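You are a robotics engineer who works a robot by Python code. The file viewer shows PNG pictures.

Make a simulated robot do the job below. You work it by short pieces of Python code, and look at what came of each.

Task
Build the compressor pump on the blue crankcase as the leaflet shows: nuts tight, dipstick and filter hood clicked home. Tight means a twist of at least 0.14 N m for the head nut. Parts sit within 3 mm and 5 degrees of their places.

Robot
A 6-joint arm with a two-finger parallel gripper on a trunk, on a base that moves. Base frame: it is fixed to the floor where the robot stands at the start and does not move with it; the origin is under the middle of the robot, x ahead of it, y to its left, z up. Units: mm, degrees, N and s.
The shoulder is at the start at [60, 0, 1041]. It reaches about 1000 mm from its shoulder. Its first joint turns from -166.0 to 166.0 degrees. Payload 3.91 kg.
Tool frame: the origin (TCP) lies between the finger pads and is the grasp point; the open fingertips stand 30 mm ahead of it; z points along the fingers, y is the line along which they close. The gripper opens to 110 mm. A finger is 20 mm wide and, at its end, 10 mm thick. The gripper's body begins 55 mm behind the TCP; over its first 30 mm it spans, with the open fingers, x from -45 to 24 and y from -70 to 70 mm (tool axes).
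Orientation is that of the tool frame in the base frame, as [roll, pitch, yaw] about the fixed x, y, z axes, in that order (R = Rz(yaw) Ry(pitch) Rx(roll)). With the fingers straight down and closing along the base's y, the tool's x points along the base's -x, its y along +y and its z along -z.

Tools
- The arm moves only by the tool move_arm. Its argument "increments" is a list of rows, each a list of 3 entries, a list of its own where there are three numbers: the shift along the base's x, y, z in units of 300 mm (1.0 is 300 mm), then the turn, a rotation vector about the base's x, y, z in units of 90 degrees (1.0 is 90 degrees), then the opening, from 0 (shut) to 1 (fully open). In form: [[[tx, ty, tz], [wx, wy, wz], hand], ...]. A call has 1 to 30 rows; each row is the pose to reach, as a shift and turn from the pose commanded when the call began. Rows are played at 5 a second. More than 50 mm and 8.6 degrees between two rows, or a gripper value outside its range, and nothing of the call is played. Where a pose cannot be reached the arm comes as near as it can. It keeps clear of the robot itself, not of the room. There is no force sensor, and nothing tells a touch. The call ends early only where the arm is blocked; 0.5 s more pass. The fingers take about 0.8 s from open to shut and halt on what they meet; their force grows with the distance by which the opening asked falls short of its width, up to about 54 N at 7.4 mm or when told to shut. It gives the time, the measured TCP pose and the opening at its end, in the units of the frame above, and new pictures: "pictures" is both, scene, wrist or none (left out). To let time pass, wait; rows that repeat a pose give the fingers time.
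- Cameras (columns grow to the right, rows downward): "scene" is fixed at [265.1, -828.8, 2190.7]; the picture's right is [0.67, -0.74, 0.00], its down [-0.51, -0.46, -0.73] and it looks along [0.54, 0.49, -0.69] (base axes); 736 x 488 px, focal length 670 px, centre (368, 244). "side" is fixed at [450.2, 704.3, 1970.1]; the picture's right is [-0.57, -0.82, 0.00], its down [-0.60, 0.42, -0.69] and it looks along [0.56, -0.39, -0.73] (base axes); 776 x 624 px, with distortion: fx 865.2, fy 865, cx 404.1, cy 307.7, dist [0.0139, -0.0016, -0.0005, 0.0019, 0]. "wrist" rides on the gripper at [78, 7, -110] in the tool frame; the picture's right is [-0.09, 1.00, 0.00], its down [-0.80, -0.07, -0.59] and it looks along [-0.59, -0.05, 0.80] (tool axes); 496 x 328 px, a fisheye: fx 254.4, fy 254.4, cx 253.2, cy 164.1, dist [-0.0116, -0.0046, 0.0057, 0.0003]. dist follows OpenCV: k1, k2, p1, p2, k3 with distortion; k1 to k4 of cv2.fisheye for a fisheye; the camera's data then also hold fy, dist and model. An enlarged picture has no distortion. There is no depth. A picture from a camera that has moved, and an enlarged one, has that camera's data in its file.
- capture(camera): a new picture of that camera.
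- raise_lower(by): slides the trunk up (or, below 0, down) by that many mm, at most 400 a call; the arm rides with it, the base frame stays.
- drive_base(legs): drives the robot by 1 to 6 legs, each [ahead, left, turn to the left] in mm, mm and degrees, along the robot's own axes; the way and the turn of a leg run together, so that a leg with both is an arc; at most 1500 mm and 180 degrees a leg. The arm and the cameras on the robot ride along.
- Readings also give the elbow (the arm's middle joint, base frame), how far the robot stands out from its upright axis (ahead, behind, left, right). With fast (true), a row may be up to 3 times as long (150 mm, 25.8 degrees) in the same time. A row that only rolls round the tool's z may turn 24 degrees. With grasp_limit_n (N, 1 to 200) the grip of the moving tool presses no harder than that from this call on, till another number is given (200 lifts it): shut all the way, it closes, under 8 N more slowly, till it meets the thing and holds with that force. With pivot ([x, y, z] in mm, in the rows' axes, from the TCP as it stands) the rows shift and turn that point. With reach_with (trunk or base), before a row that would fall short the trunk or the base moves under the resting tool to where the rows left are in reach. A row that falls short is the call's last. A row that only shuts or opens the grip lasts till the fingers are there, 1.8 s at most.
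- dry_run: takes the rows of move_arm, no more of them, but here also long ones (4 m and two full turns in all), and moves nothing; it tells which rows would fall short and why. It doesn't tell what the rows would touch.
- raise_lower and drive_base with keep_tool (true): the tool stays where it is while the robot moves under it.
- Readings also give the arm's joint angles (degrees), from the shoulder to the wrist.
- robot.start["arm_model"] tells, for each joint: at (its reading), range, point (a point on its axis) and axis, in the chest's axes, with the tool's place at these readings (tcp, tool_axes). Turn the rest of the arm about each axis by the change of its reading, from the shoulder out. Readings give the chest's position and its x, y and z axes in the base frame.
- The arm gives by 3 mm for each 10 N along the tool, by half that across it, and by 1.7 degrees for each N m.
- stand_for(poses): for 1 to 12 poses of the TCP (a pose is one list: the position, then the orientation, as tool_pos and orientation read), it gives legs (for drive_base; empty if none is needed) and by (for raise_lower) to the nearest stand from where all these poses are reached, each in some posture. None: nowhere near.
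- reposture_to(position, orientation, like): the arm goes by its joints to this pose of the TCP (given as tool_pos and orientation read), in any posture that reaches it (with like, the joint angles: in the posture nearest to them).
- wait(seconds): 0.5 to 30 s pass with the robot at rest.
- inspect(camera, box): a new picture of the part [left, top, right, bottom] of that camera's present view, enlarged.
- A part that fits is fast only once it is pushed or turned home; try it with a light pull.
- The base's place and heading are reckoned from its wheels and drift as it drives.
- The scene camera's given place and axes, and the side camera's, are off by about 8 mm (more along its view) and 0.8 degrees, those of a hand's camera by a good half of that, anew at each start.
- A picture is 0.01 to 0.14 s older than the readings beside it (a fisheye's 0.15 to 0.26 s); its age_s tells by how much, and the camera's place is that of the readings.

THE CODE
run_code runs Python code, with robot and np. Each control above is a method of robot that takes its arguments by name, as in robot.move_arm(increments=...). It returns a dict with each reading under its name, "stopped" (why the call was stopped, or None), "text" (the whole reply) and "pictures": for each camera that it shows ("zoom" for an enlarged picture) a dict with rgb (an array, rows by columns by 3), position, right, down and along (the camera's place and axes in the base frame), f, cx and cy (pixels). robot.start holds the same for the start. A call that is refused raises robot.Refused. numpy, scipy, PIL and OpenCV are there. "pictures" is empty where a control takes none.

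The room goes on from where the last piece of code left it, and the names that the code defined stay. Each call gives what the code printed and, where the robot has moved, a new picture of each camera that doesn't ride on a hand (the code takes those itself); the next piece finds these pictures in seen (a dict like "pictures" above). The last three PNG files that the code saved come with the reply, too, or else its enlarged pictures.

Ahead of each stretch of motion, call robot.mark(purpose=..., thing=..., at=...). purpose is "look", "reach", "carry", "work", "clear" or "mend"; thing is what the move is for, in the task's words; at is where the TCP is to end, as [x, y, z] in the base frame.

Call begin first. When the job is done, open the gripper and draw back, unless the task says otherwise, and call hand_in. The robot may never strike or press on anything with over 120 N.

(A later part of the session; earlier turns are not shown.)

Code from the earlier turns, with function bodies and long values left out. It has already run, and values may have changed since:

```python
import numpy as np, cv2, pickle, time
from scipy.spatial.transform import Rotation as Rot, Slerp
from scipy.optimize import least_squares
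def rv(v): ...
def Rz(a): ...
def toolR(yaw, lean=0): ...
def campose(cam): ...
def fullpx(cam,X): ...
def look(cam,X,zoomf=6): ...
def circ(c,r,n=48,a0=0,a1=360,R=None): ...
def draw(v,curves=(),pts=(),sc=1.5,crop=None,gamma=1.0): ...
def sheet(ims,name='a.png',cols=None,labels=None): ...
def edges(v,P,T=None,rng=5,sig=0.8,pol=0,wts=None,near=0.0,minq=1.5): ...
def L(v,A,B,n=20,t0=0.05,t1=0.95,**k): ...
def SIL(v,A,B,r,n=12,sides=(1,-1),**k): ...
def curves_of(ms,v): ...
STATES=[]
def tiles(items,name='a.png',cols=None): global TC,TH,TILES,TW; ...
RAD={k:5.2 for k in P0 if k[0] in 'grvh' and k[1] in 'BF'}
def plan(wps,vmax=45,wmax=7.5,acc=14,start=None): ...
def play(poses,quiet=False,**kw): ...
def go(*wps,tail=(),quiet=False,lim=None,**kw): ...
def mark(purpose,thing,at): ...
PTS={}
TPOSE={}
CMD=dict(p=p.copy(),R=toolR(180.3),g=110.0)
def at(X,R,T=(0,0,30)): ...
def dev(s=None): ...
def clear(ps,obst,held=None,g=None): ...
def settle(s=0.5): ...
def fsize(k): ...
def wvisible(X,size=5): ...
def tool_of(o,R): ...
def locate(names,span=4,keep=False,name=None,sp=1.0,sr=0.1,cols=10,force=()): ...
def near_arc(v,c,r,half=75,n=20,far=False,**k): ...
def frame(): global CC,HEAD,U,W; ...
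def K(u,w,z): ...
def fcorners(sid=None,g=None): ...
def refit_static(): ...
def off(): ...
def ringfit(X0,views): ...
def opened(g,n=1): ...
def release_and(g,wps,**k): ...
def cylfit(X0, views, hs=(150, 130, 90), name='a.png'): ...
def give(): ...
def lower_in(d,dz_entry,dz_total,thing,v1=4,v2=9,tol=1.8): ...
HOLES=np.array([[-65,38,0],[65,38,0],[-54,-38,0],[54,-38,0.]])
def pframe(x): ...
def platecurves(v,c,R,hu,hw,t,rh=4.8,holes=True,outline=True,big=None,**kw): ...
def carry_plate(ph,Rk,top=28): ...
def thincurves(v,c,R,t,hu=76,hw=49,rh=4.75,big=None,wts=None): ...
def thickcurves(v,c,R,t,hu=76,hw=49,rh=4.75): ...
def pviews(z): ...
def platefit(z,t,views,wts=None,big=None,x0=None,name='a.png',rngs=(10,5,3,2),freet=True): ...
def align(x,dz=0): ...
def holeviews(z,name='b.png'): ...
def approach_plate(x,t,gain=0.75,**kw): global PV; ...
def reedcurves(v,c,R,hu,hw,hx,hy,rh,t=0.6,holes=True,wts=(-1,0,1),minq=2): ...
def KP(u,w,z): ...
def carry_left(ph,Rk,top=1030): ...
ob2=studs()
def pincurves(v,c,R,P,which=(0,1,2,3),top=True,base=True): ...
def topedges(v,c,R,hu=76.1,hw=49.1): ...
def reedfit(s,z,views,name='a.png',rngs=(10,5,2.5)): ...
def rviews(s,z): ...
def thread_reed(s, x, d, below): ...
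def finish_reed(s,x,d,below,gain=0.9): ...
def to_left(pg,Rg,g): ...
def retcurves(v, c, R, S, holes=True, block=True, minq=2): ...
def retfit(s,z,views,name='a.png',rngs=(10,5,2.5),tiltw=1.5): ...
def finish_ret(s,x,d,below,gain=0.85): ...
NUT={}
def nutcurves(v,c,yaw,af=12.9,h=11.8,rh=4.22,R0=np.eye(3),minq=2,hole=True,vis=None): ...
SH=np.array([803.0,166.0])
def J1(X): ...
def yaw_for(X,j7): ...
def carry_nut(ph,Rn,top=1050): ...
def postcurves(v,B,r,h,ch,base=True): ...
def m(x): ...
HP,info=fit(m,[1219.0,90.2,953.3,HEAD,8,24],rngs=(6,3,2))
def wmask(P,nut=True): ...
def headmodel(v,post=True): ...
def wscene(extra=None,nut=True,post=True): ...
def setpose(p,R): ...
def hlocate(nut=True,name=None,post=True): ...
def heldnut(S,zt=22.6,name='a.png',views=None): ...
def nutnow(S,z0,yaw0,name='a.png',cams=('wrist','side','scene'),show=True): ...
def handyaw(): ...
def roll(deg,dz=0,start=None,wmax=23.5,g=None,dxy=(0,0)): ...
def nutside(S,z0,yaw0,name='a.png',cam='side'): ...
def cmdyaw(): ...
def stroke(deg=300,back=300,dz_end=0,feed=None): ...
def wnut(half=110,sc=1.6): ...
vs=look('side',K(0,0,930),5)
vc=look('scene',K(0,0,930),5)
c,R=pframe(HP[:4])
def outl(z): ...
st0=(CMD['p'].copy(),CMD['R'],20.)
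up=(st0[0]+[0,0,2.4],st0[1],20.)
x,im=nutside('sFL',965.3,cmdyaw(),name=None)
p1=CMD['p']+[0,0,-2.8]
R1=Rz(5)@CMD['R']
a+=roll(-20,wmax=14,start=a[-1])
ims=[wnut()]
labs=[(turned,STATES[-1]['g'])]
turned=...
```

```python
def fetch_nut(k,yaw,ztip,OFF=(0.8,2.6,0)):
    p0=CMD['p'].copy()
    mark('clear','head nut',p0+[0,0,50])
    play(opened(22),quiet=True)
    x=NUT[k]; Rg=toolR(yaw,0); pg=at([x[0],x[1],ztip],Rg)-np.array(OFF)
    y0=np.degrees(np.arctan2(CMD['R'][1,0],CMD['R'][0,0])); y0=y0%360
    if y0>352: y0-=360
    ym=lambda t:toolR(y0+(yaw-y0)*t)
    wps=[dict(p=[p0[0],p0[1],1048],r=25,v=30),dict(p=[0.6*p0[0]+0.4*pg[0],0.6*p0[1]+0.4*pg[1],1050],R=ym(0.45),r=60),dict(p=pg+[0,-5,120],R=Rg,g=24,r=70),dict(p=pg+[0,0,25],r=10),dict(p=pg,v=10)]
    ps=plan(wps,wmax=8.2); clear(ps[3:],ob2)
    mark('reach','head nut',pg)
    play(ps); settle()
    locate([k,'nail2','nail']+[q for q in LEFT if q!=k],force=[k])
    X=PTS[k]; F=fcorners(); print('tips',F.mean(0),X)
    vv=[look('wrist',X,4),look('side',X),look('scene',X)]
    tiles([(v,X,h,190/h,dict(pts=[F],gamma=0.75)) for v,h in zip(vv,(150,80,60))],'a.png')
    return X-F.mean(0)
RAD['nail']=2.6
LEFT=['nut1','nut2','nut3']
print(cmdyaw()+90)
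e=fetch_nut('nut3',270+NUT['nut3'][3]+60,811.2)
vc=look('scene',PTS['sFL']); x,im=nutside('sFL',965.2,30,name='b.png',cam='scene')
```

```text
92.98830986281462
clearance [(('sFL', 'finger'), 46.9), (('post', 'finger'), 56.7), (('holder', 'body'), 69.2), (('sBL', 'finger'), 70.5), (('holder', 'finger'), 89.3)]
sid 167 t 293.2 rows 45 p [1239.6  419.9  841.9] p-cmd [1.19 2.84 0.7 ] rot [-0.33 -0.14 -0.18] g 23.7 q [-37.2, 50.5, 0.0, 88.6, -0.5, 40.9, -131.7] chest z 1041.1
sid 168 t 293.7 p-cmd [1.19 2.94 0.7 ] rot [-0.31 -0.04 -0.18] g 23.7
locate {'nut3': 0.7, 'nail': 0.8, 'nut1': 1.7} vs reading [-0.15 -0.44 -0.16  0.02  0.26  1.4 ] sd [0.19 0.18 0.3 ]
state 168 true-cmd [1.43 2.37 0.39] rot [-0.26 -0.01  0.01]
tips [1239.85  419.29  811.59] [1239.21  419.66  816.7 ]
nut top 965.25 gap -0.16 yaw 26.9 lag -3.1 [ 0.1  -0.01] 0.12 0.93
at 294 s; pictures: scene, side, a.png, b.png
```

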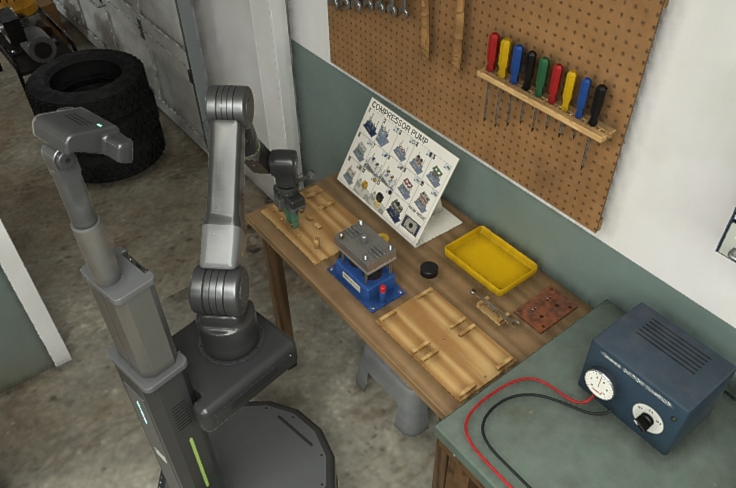

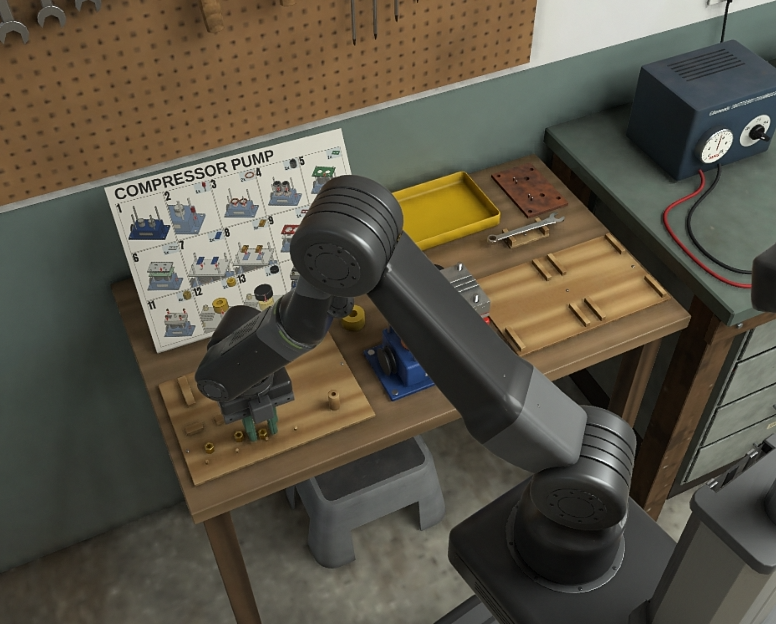

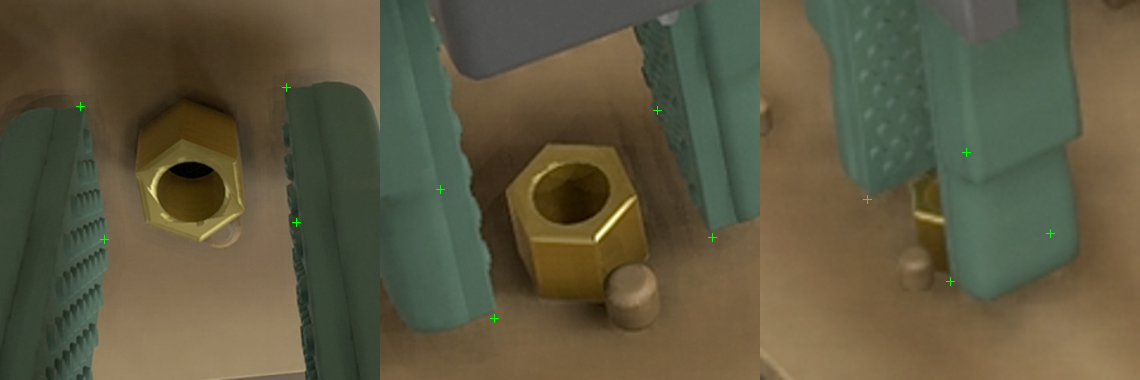

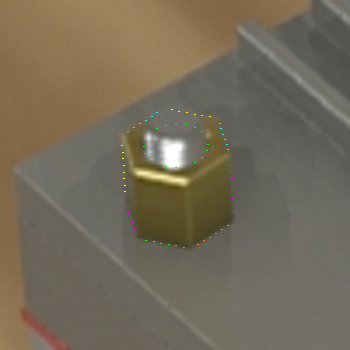

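```python
def J1(X):
    d=np.asarray(X[:2])-SH; return -np.degrees(np.arctan2(d[1],d[0]))-np.degrees(np.arcsin(63.5/np.linalg.norm(d)))
def bring_nut(S,e,depth,j7=-161):
    play([(CMD['p']+np.array([0.7*e[0],0.7*e[1],e[2]-depth]),CMD['R'],20.),(CMD['p']+np.array([0.7*e[0],0.7*e[1],e[2]-depth]),CMD['R'],0.)],grasp_limit_n=40)
    assert 11<STATES[-1]['g']<13.2
    X=PTS[S]; Rn=toolR(yaw_for(X,j7))
    ph=at([X[0],X[1],969.2+4+11.8-depth],Rn)-[0.9,2.4,0.3]
    ps=plan(carry_nut(ph,Rn,1055)); clear(ps,ob2,held=([-7,-7,22],[7,7,42-depth]),g=13)
    mark('carry','head nut',ph)
    play(ps); settle(); hlocate()
    return heldnut(S,30-depth)
x,d=bring_nut('sBR',e-[0,0,0.4],6.0)
```

```text
sid 169 t 295.4 rows 2 p [1237.3  418.1  840.2] p-cmd [-0.66  0.78  0.29] rot [ 0.04  0.2  -0.08] g 12.1 q [-37.0, 50.7, 0.0, 88.5, 0.3, 40.8, -132.4] chest z 1041.0
clearance [(('sBR', 'held'), 3.7), (('sBR', 'finger'), 10.3), (('post', 'held'), 35.3), (('post', 'finger'), 38.7), (('sBL', 'held'), 54.5)]
sid 170 t 300.3 rows 19 p [1246.3   22.6 1009.4] p-cmd [0.71 4.87 0.7 ] rot [ 0.22 -0.01  0.19] g 12.1 q [10.5, 30.3, 0.0, 89.5, 0.2, 60.2, -161.5] chest z 1040.7
sid 171 t 300.8 p-cmd [0.71 4.77 0.6 ] rot [ 0.22 -0.01  0.19] g 12.1
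hlocate [0. 0. 0. 0. 0. 0.] n 6 med 0.0 inl 1.0
state 171 true-cmd [1.48 4.33 0.42] rot [0.26 0.04 0.32]
nut [1246.62   22.33  985.6 ] in tool [-0.46  0.06 23.51] 0.36 0.72 foot - stud tip [0.13 2.21 4.6 ]
at 301 s; pictures: scene, side, a.png
```

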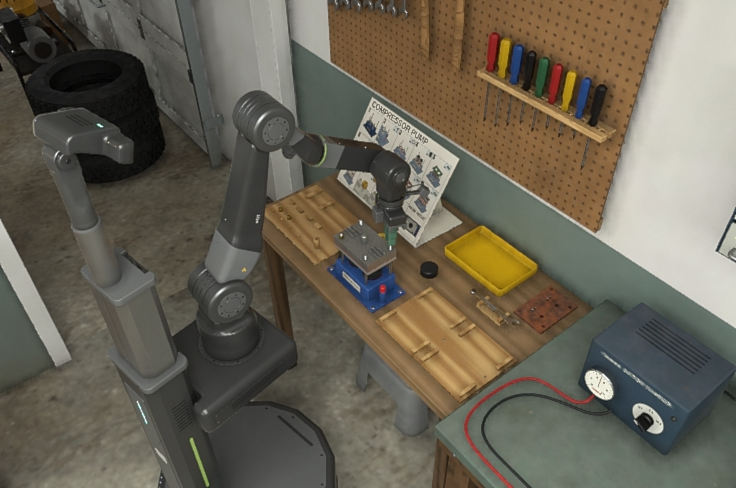

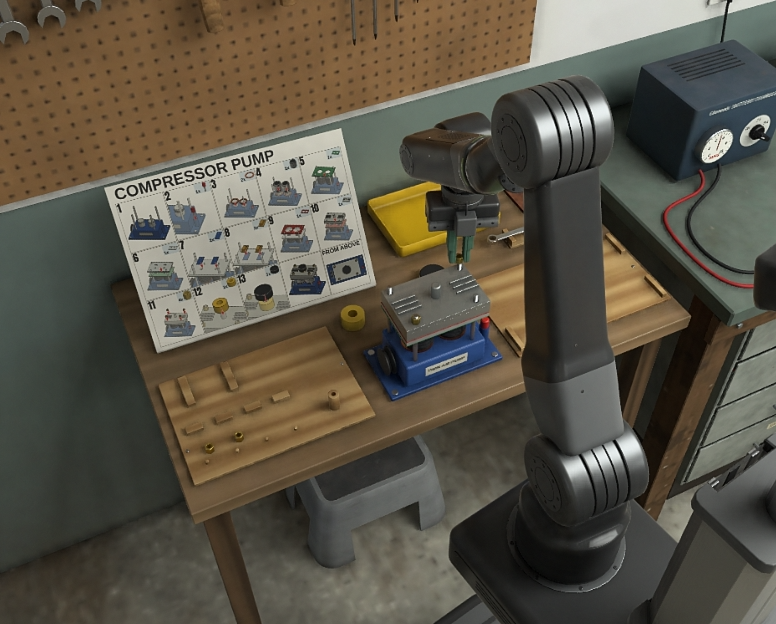

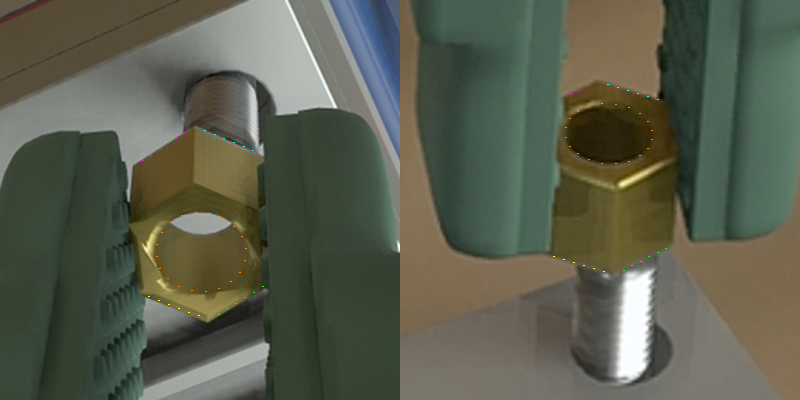

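```python
lib16=r'''
NUTZ=[23.0]
def wmask(P,nut=True):
    q=fullpx('wrist',P); st=STATES[-1]; o,R=campose('wrist'); p,Rt=tool_of(o,R)
    ok=(q[:,0]>10)&(q[:,0]<486)&(q[:,1]>3)&(q[:,1]<192-(q[:,0]-85)*0.066)
    Bs=[np.array([[x,s*(st['g']/2+y),z] for x in (-10.5,10.5) for y in (-0.5,11 if z>20 else 16) for z in (z,)]) for s in (1,-1) for z in (30.5,)]
    Bs=[np.array([[x,s*(st['g']/2+y),z] for x in (-10.5,10.5) for (y,z) in ((-0.5,30.5),(11.5,30.5),(-0.5,-40),(16,12),(17,-40))]) for s in (1,-1)]
    if nut: Bs.append(np.vstack([circ([0,0,z],8.3,12) for z in (NUTZ[0]-1,NUTZ[0]+12.5)]))
    for B in Bs:
        hull=cv2.convexHull(fullpx('wrist',p+B@Rt.T).astype(np.float32))
        ok&=np.array([cv2.pointPolygonTest(hull,(float(a),float(b)),False)<0 for a,b in q])
    return ok
DONE=['sFL']
def headmodel(v,post=True):
    c,R=pframe(HP[:4]); Q=[c+R@np.array([a*76.1,b*49.1,0]) for a,b in ((-1,-1),(1,-1),(1,1),(-1,1))]; cam=v.pose()[0]; o=[]
    for i in range(4):
        A,B=Q[i],Q[(i+1)%4]
        near=(cam-A)@np.cross(B-A,R[:,2])>0; dz=np.array([0,0,0.15 if near else 0])
        o.append(L(v,A-dz,B-dz,80,0.01,0.99))
    if post: o+=SIL(v,c+[0,0,2],c+[0,0,23],7.92,10)+[near_arc(v,c+[0,0,24.2],7.92,70,16,far=True)]
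    for k,h in zip(('sBL','sBR','sFL','sFR'),HOLES):
        if k in DONE: continue
        X=PTS[k]; o+=SIL(v,X-[0,0,14],X-[0,0,2],3.85,10)+[near_arc(v,X-[0,0,0.9],3.85,60,8,far=True),near_arc(v,c+R@h,4.78,85,20)]
    return o
'''
open('lib.py','a').write(lib16); exec(lib16)
NUTZ[0]=23.6
hlocate(name='b.png'); x,d=heldnut('sBR',23.6)
```

```text
Traceback (most recent call last):
  File "code103", line 29, in <module>
    hlocate(name='b.png'); x,d=heldnut('sBR',23.6)
    ~~~~~~~^^^^^^^^^^^^^^
UnboundLocalError: cannot access local variable 'z' where it is not associated with a value
at 301 s; pictures: 711_zoom.png, 712_zoom.png, 713_zoom.png
```

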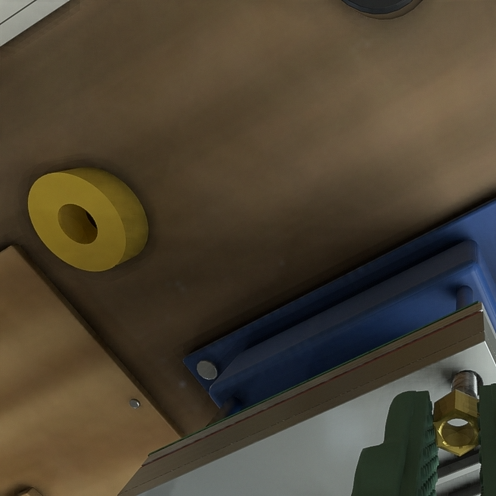

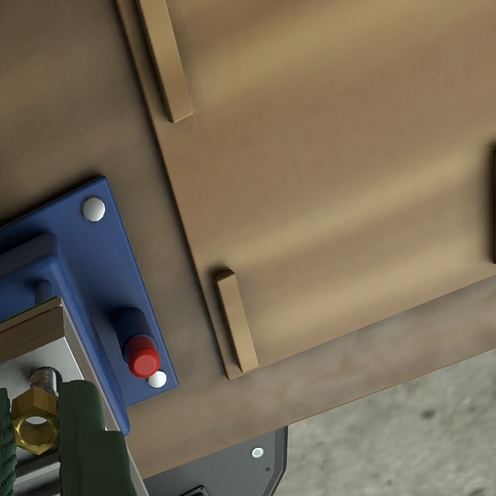

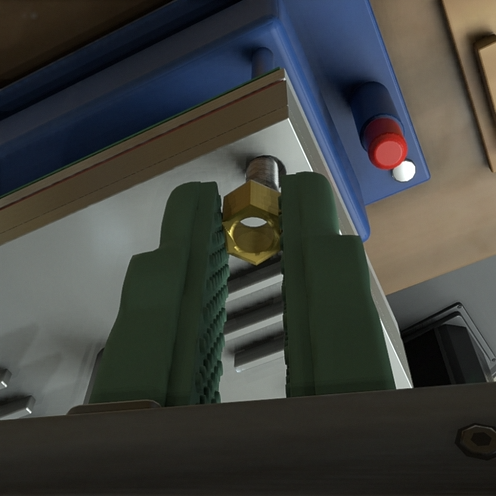

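```python
lib16='\n'.join(l for l in lib16.split('\n') if 'for z in (z,)' not in l)
open('lib.py','a').write(lib16); exec(lib16); NUTZ[0]=23.6
hlocate(name='b.png'); x,d=heldnut('sBR',23.6)
```

```text
hlocate [ 3.84 -2.22  7.93  0.04  0.02  3.96] n 207 med 0.14 inl 0.92
state 171 true-cmd [5.32 2.11 8.34] rot [0.26 0.04 0.54]
nut [1251.12   19.7   995.08] in tool [ 0.32  0.09 21.96] 0.36 0.71 foot - stud tip [ 4.63 -0.42 14.08]
at 301 s; pictures: b.png, a.png
```

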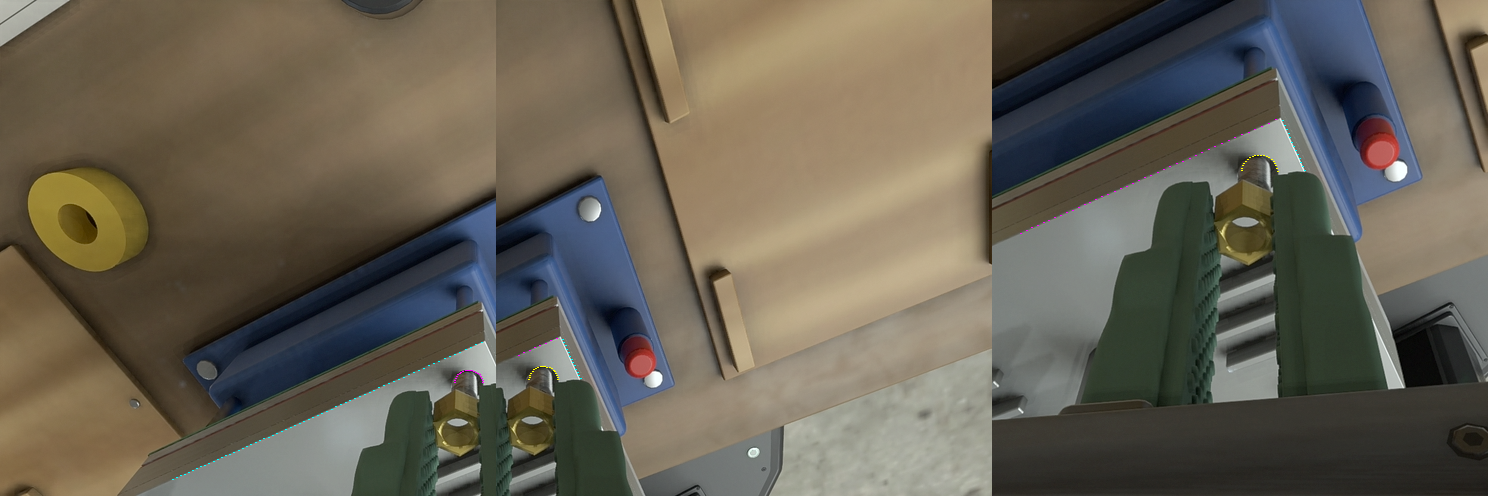

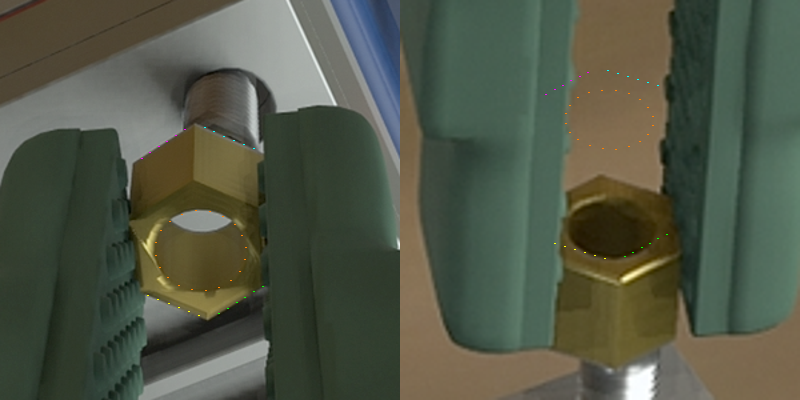

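```python
lib17=r'''
def hlocate(nut=True,name=None,post=True):
    vs,ms,p0,R0=wscene(nut=nut,post=post); y=np.zeros(6)
    c=STATES[-1]['cmd']; pp=0.3*(c['p']+[0.9,2.3,0.3]-p0)
    for rg in (10,5,3,2):
        setpose(p0+y[:3],rv(y[3:]*1e-3)@R0); fs=max(0.5,rg/5)
        ob=[edges(m[0],m[1],m[2],rng=rg,**m[3]) for m in ms]
        def raw(y):
            setpose(p0+y[:3],rv(y[3:]*1e-3)@R0)
            return np.concatenate([(((m[0].proj(m[1])-E)*nn).sum(1))[ok] for m,(E,nn,ok,b) in zip(ms,ob)]+[[0.]])
        def res(y):
            r=raw(y); return np.r_[0.5*np.sign(r)*fs*np.sqrt(np.log1p((r/fs)**2)),(y[:3]-pp)/0.7,y[3:]/1.75]
        y=least_squares(res,y).x
    r=raw(y); print('hlocate',y,'n',len(r),'med',np.median(np.abs(r)).round(2),'inl',(np.abs(r)<1).mean().round(2)); dev()
    if name: sheet([draw(v,curves=curves_of(ms,v),sc=1,gamma=0.8) for v in vs],name)
    return TPOSE[len(STATES)-1]
'''
open('lib.py','a').write(lib17); exec(lib17)
hlocate(); x,d=heldnut('sBR',23.6)
```

```text
hlocate [ 1.04 -0.69 -0.31  0.27 -0.41  0.81] n 201 med 0.37 inl 0.82
state 171 true-cmd [2.52 3.64 0.1 ] rot [0.28 0.02 0.36]
nut [1247.3    21.7   984.72] in tool [-0.81  0.19 24.09] 0.43 0.71 foot - stud tip [0.81 1.58 3.72]
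at 301 s; pictures: a.png
```

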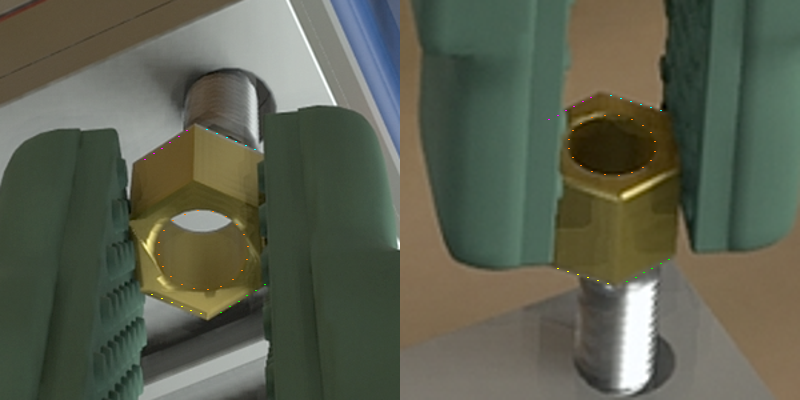

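```python
def start_nut(S,x,d,zt):
    mark('carry','head nut',CMD['p']-[d[0],d[1],d[2]+12])
    if np.linalg.norm(d[:2])>0.7:
        go(dict(p=CMD['p']-[0.65*d[0],0.65*d[1],d[2]-1.5],v=2.5)); settle(); hlocate(); x,d=heldnut(S,zt,name=None)
        if np.linalg.norm(d[:2])>1.6: return False
    p0=CMD['p']-[0.8*d[0],0.8*d[1],0]; z0=d[2]
    play([(p0,CMD['R'],0.)]+plan([dict(p=p0-[0,0,z0+3.5],v=2.5)],start=(p0,CMD['R'],0.))); settle(); hlocate(); x,d=heldnut(S,zt,name=None)
    if d[2]>-2.0: print('not entered'); return False
    go(dict(p=CMD['p']-[0.4*d[0],0.4*d[1],10.5+d[2]+2.2],v=3)); settle(); hlocate(); x,d=heldnut(S,zt)
    print('gap',x[2]-11.8-HP[2]); return x
ok=start_nut('sBR',x,d,24.1)
```

```text
sid 172 t 301.7 rows 2 p [1245.6   19.9 1007.7] p-cmd [0.54 3.2  1.22] rot [ 0.22 -0.01  0.19] g 12.1 q [10.7, 30.5, 0.0, 89.7, 0.2, 59.8, -161.7] chest z 1040.6
sid 173 t 302.2 p-cmd [0.44 3.2  1.12] rot [ 0.22 -0.01  0.19] g 12.1
hlocate [ 1.3  -0.38 -0.17  0.2  -0.45  0.69] n 187 med 0.36 inl 0.82
state 173 true-cmd [ 2.6   2.67 -0.63] rot [ 0.25 -0.01  0.36]
nut [1246.97   19.82  981.63] in tool [-0.77  0.04 24.22] 0.36 0.79 foot - stud tip [ 0.48 -0.31  0.63]
sid 174 t 303.2 rows 3 p [1245.3   20.8 1003.1] p-cmd [0.62 3.85 0.75] rot [ 0.08 -0.27 -0.11] g 12.1 q [10.6, 30.7, 0.0, 90.3, 0.0, 58.8, -161.1] chest z 1040.6
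sid 175 t 303.7 p-cmd [0.62 3.85 0.75] rot [ 0.08 -0.27 -0.11] g 12.1
hlocate [ 1.93 -0.88 -0.63 -0.18 -0.5  -0.12] n 172 med 0.31 inl 0.83
state 175 true-cmd [ 2.74  2.58 -0.37] rot [ 0.01 -0.24 -0.03]
nut [1246.51   20.09  977.74] in tool [-1.16  0.   24.23] 0.43 0.78 foot - stud tip [ 0.02 -0.03 -3.26]
sid 176 t 304.6 rows 4 p [1244.6   19.8  995.4] p-cmd [-0.07  2.84  2.49] rot [ 0.03 -0.36 -0.11] g 12.1 q [10.6, 31.4, 0.0, 90.8, 0.0, 57.4, -161.1] chest z 1040.7
sid 177 t 305.1 p-cmd [-0.07  2.84  2.49] rot [ 0.03 -0.36 -0.11] g 12.1
hlocate [ 1.8  -1.   -1.   -0.09 -0.41  0.22] n 105 med 0.29 inl 0.9
state 177 true-cmd [2.65 2.11 0.1 ] rot [-0.   -0.36 -0.03]
nut [1247.56   19.24  969.21] in tool [-0.   -0.19 23.8 ] 0.46 0.69 foot - stud tip [  1.08  -0.89 -11.79]
gap 3.793309920517572
at 305 s; pictures: scene, side, a.png
```

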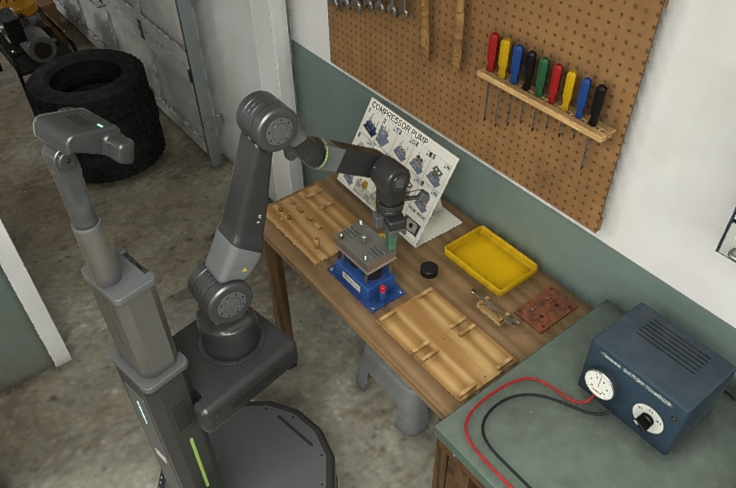

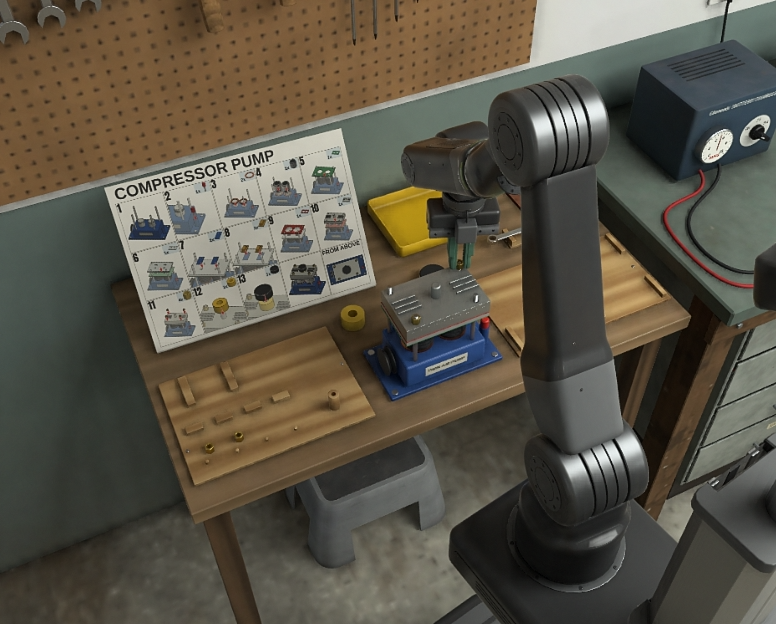

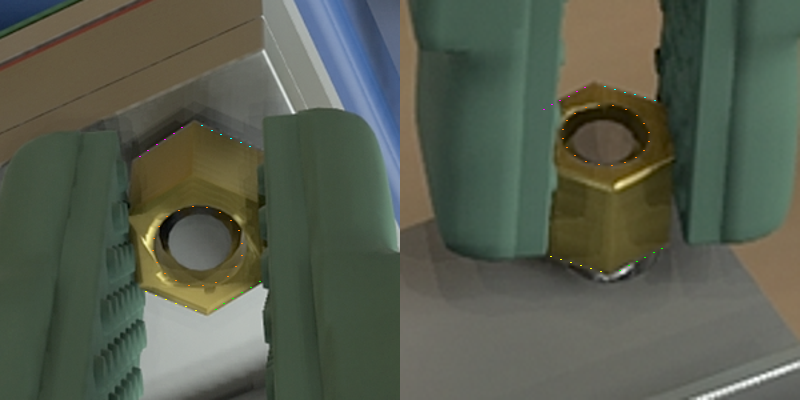

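```python
import inspect as _i
s=open('lib.py').read()
LEFT=['nut1','nut2']
mark('work','head nut',CMD['p']-[0,0,1.1])
x0,im0=nutside('sBR',970.4,cmdyaw(),name=None)
play(roll(-320,dz=-1.1),grasp_limit_n=40); settle()
x1,im1=nutside('sBR',969.4,cmdyaw(),name=None)
x2,im2=nutside('sBR',969.4,cmdyaw(),name=None,cam='scene')
sheet([im0,im1,im2,wnut()],'a.png')
```

```text
nut top 970.62 gap 5.20 yaw 59.7 lag -1.2 [0.01 0.16] 0.3 0.85
sid 178 t 308.5 rows 15 p [1245.4   20.6  994.3] p-cmd [0.73 3.64 2.49] rot [-0.16 -0.23  0.09] g 12.1 q [10.6, 31.5, 0.0, 90.9, -0.1, 57.3, 158.8] chest z 1040.6
sid 179 t 309.0 p-cmd [0.83 3.64 2.49] rot [-0.16 -0.23 -0.01] g 12.1
nut top 969.99 gap 4.58 yaw 39.0 lag -1.9 [0.02 0.02] 0.44 0.78
nut top 969.00 gap 3.59 yaw 37.3 lag -3.6 [-0.  0.] 0.52 0.8
at 309 s; pictures: scene, side, a.png
```

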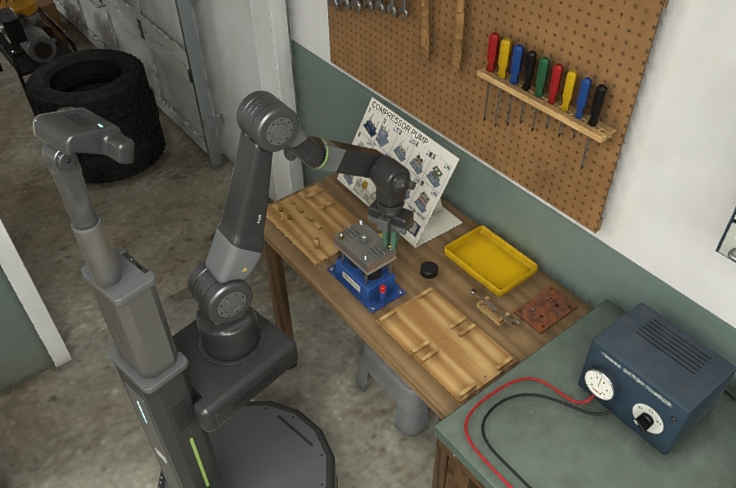

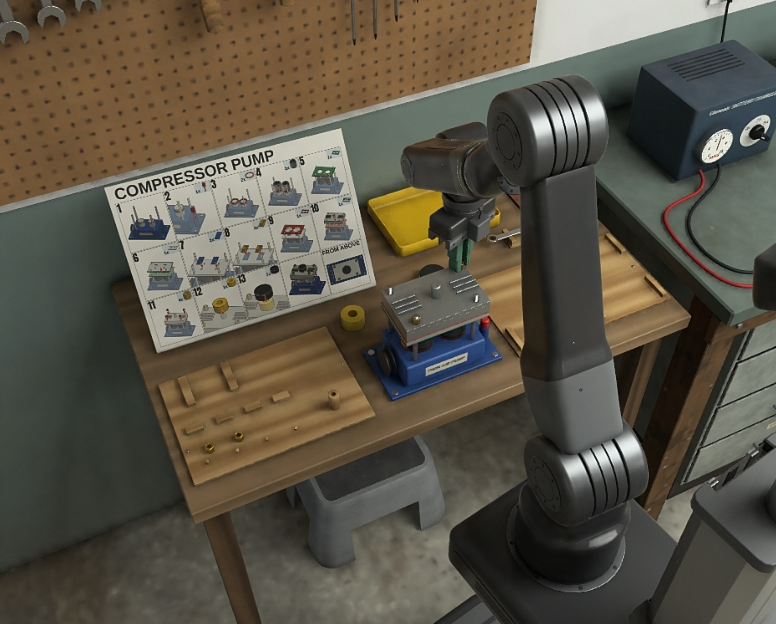

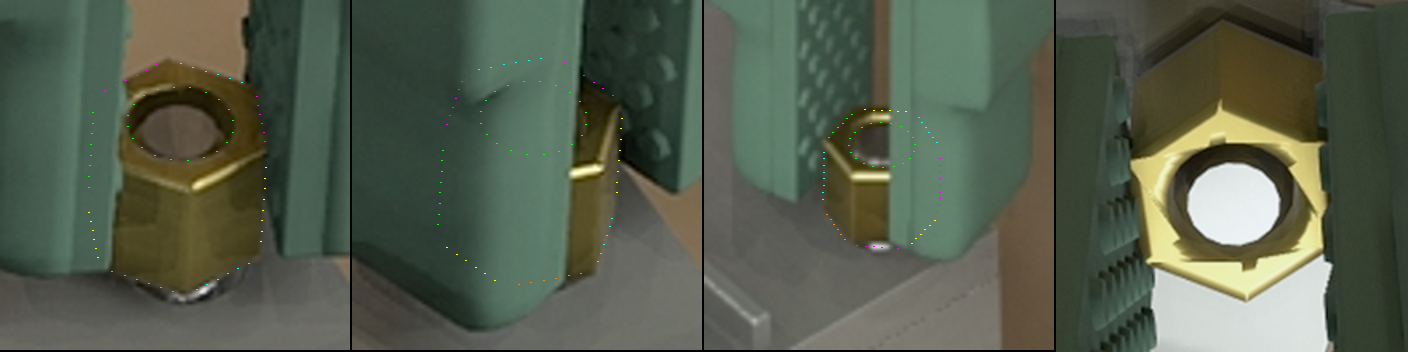

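```python
mark('work','head nut',CMD['p']-[0,0,0.6])
a=[(CMD['p'].copy(),CMD['R'],20.)]; a+=roll(300,dz=-0.6,start=a[-1])
play(a); settle(); hlocate()
F=fcorners(); print('tips',F.mean(0),'stud',PTS['sBR'])
x1,im1=nutside('sBR',969.5,cmdyaw(),name=None)
x2,im2=nutside('sBR',969.5,cmdyaw(),name=None,cam='scene')
sheet([im1,im2,wnut()],'a.png')
```

```text
sid 180 t 312.8 rows 15 p [1244.6   18.1  991.3] p-cmd [-0.07  1.14  0.09] rot [-0.13  0.15  0.09] g 20.1 q [10.7, 31.8, 0.0, 90.7, -0.3, 57.6, -141.2] chest z 1040.6
sid 181 t 313.3 p-cmd [-0.07  1.14  0.19] rot [-0.2   0.23 -0.11] g 20.1
hlocate [ 1.38  0.18 -0.13 -0.03 -0.1  -0.72] n 72 med 0.26 inl 0.81
state 181 true-cmd [ 1.99  1.6  -0.45] rot [-0.18  0.27 -0.07]
tips [1246.52   18.47  960.76] stud [1246.49   20.13  969.2 ]
nut top 969.59 gap 4.18 yaw 40.1 lag -0.8 [0.01 0.12] 0.2 0.93
nut top 971.05 gap 5.63 yaw 5.3 lag 24.4 [-0.  0.] 0.15 0.89
at 313 s; pictures: scene, side, a.png
```

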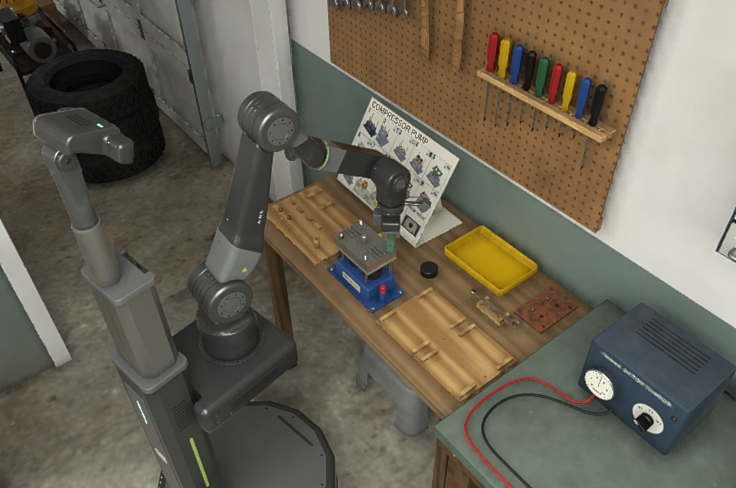

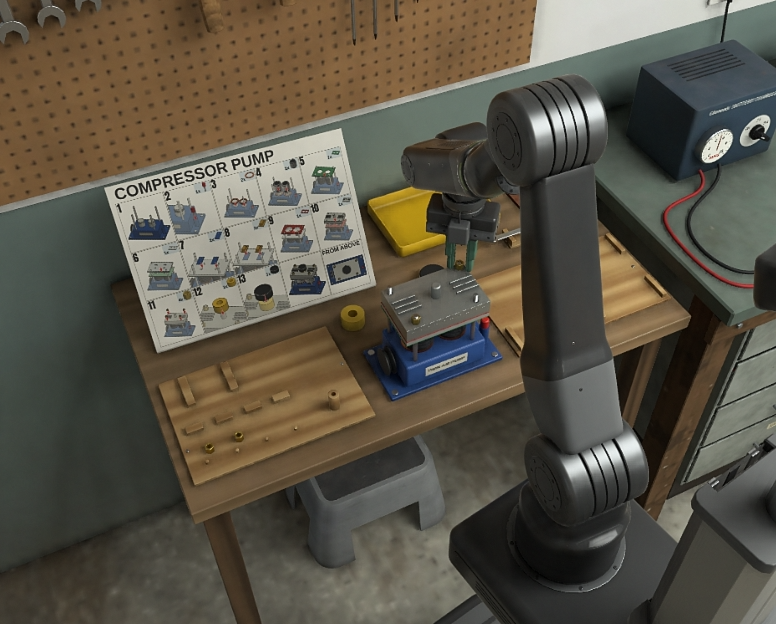

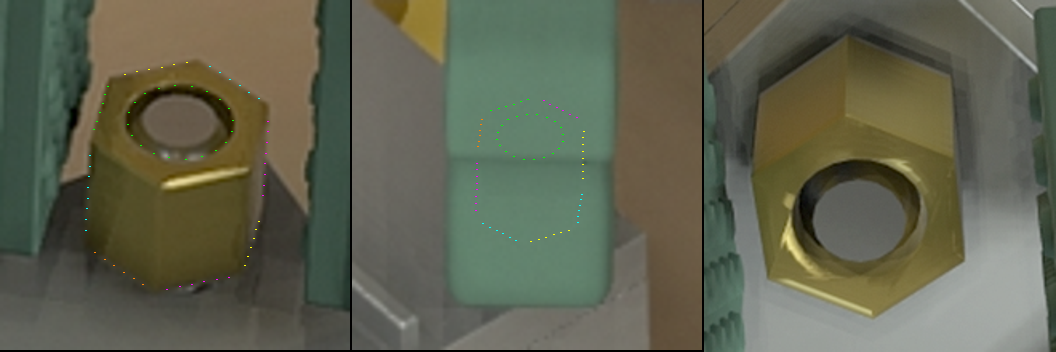

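```python
def stroke2(deg=300,back=300,dz_end=0,dxy=(0,0)):
    p0,R0=CMD['p'].copy(),CMD['R']; feed=-1.25*deg/360
    a=[(p0,R0,0.)]; a+=roll(-deg,dz=feed,start=a[-1],dxy=dxy); a+=[(a[-1][0],a[-1][1],20.)]
    a+=roll(back,dz=-feed+dz_end,start=a[-1]); return a
ims=[]; z=969.59
for i,(dz,dxy) in enumerate(((0,(0,0.8)),(0,(0,0)),(-1.8,(0,0)))):
    mark('work','head nut',CMD['p']+[dxy[0],dxy[1],dz])
    r=play(stroke2(dz_end=dz,dxy=dxy),grasp_limit_n=40); settle()
    x1,im1=nutside('sBR',z-1.04,cmdyaw(),name=None); ims.append(im1)
    if r['stopped'] or abs(x1[0]-(z-1.04))>0.35 or abs((x1[1]-cmdyaw()+30)%60-30)>8: print('CHECK'); break
    z=x1[0]
hlocate(); print('tips',fcorners().mean(0))
sheet(ims+[wnut()],'a.png')
```

```text
sid 182 t 320.9 rows 30 p [1243.6   19.6  991.7] p-cmd [-1.07  1.84  0.49] rot [0.02 0.28 0.09] g 20.1 q [10.7, 31.8, 0.0, 90.7, -0.1, 57.8, -141.2] chest z 1040.7
sid 183 t 321.4 p-cmd [-1.07  1.94  0.49] rot [ 0.02  0.28 -0.11] g 20.1
nut top 968.44 gap 3.02 yaw 40.3 lag -0.6 [0.01 0.15] 0.32 0.93
sid 184 t 329.1 rows 30 p [1243.6   19.4  991.4] p-cmd [-1.07  1.64  0.19] rot [-0.07  0.08  0.29] g 20.0 q [10.7, 31.7, 0.0, 90.8, -0.1, 57.5, -141.4] chest z 1040.6
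sid 185 t 329.6 p-cmd [-1.07  1.54  0.09] rot [-0.07  0.08 -0.01] g 20.0
nut top 967.25 gap 1.83 yaw 39.5 lag -1.4 [0.15 0.01] 0.27 0.9
sid 186 t 337.3 rows 30 p [1245.3   20.9  990.4] p-cmd [0.63 3.14 0.99] rot [-0.07  0.08  0.39] g 20.1 q [10.6, 31.9, 0.0, 90.9, -0.1, 57.3, -141.3] chest z 1040.6
sid 187 t 337.8 p-cmd [0.53 3.04 0.89] rot [0.01 0.14 0.09] g 20.1
nut top 966.14 gap 0.72 yaw 44.9 lag 4.0 [0.26 0.01] 0.35 0.83
hlocate [ 0.96 -0.17 -0.2  -0.04 -0.   -0.84] n 88 med 0.16 inl 0.89
state 187 true-cmd [ 1.84  2.39 -0.05] rot [-0.    0.15  0.09]
tips [1246.43   20.15  959.36]
at 338 s; pictures: scene, side, a.png
```

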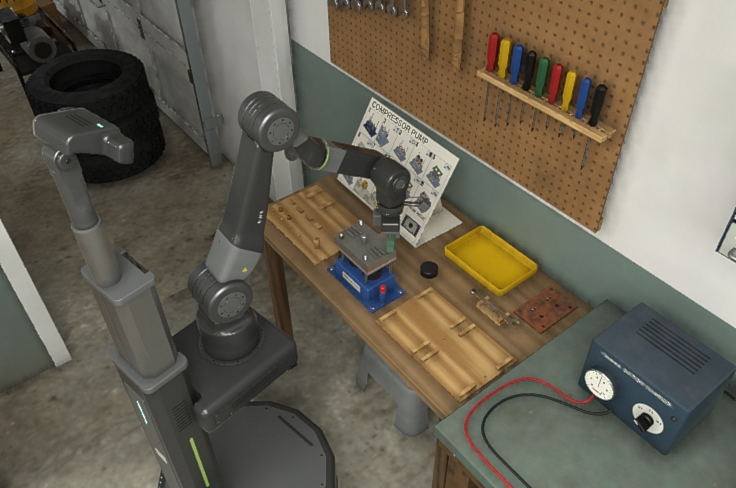

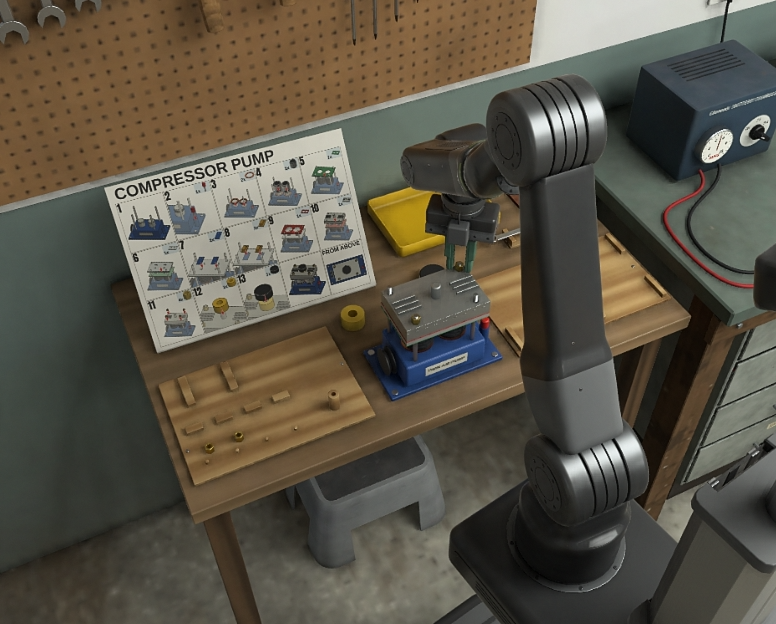

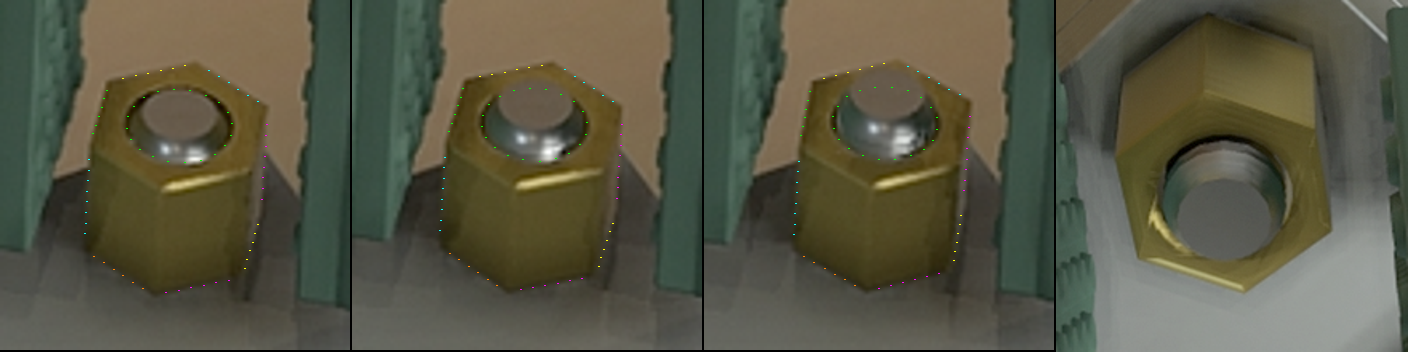

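```python
def tighten(first=255,step=15,nmax=12):
    mark('work','head nut',CMD['p']-[0,0,1.25*first/360])
    a=[(CMD['p'].copy(),CMD['R'],0.)]; a+=roll(-first,dz=-1.25*first/360,start=a[-1]); play(a,grasp_limit_n=40); tot=first
    for i in range(nmax):
        st=STATES[-1]
        if st['g']>=12.9 or st['q'][-1]+step>170: break
        play([(CMD['p'].copy(),Rz(-step)@CMD['R'],0.)],quiet=True); tot+=step; st=STATES[-1]
        print(tot,'g',st['g'],'J7',st['q'][-1],'rot',(Rot.from_matrix(st['R']@CMD['R'].T).as_rotvec()*57.3).round(2))
    return tot
tot=tighten(249); settle()
x1,im1=nutside('sBR',965.4,cmdyaw(),name=None)
x2,im2=nutside('sBR',965.4,cmdyaw(),name=None,cam='scene')
sheet([im1,im2,wnut()],'a.png')
```

```text
sid 188 t 342.1 rows 13 p [1246.8   21.4  991.2] p-cmd [2.13 3.64 2.66] rot [-0.05 -0.31  0.09] g 12.2 q [10.5, 31.7, 0.0, 91.1, 0.0, 56.7, 107.7] chest z 1041.5
264 g 12.1 J7 122.3 rot [ 0.01 -0.14  0.49]
279 g 12.1 J7 137.9 rot [-0.31 -0.07  0.29]
294 g 12.6 J7 152.5 rot [-0.13 -0.25  0.39]
309 g 13.4 J7 167.9 rot [0.   0.   0.09]
sid 193 t 345.2 p-cmd [-1.57  2.84  1.66] rot [ 0.    0.   -0.01] g 13.4
nut top 965.55 gap 0.14 yaw 52.0 lag 20.1 [-0. -0.] 0.32 0.86
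nut top 966.06 gap 0.64 yaw 49.5 lag 17.6 [ 0.   -0.28] 0.36 0.82
at 345 s; pictures: scene, side, a.png
```

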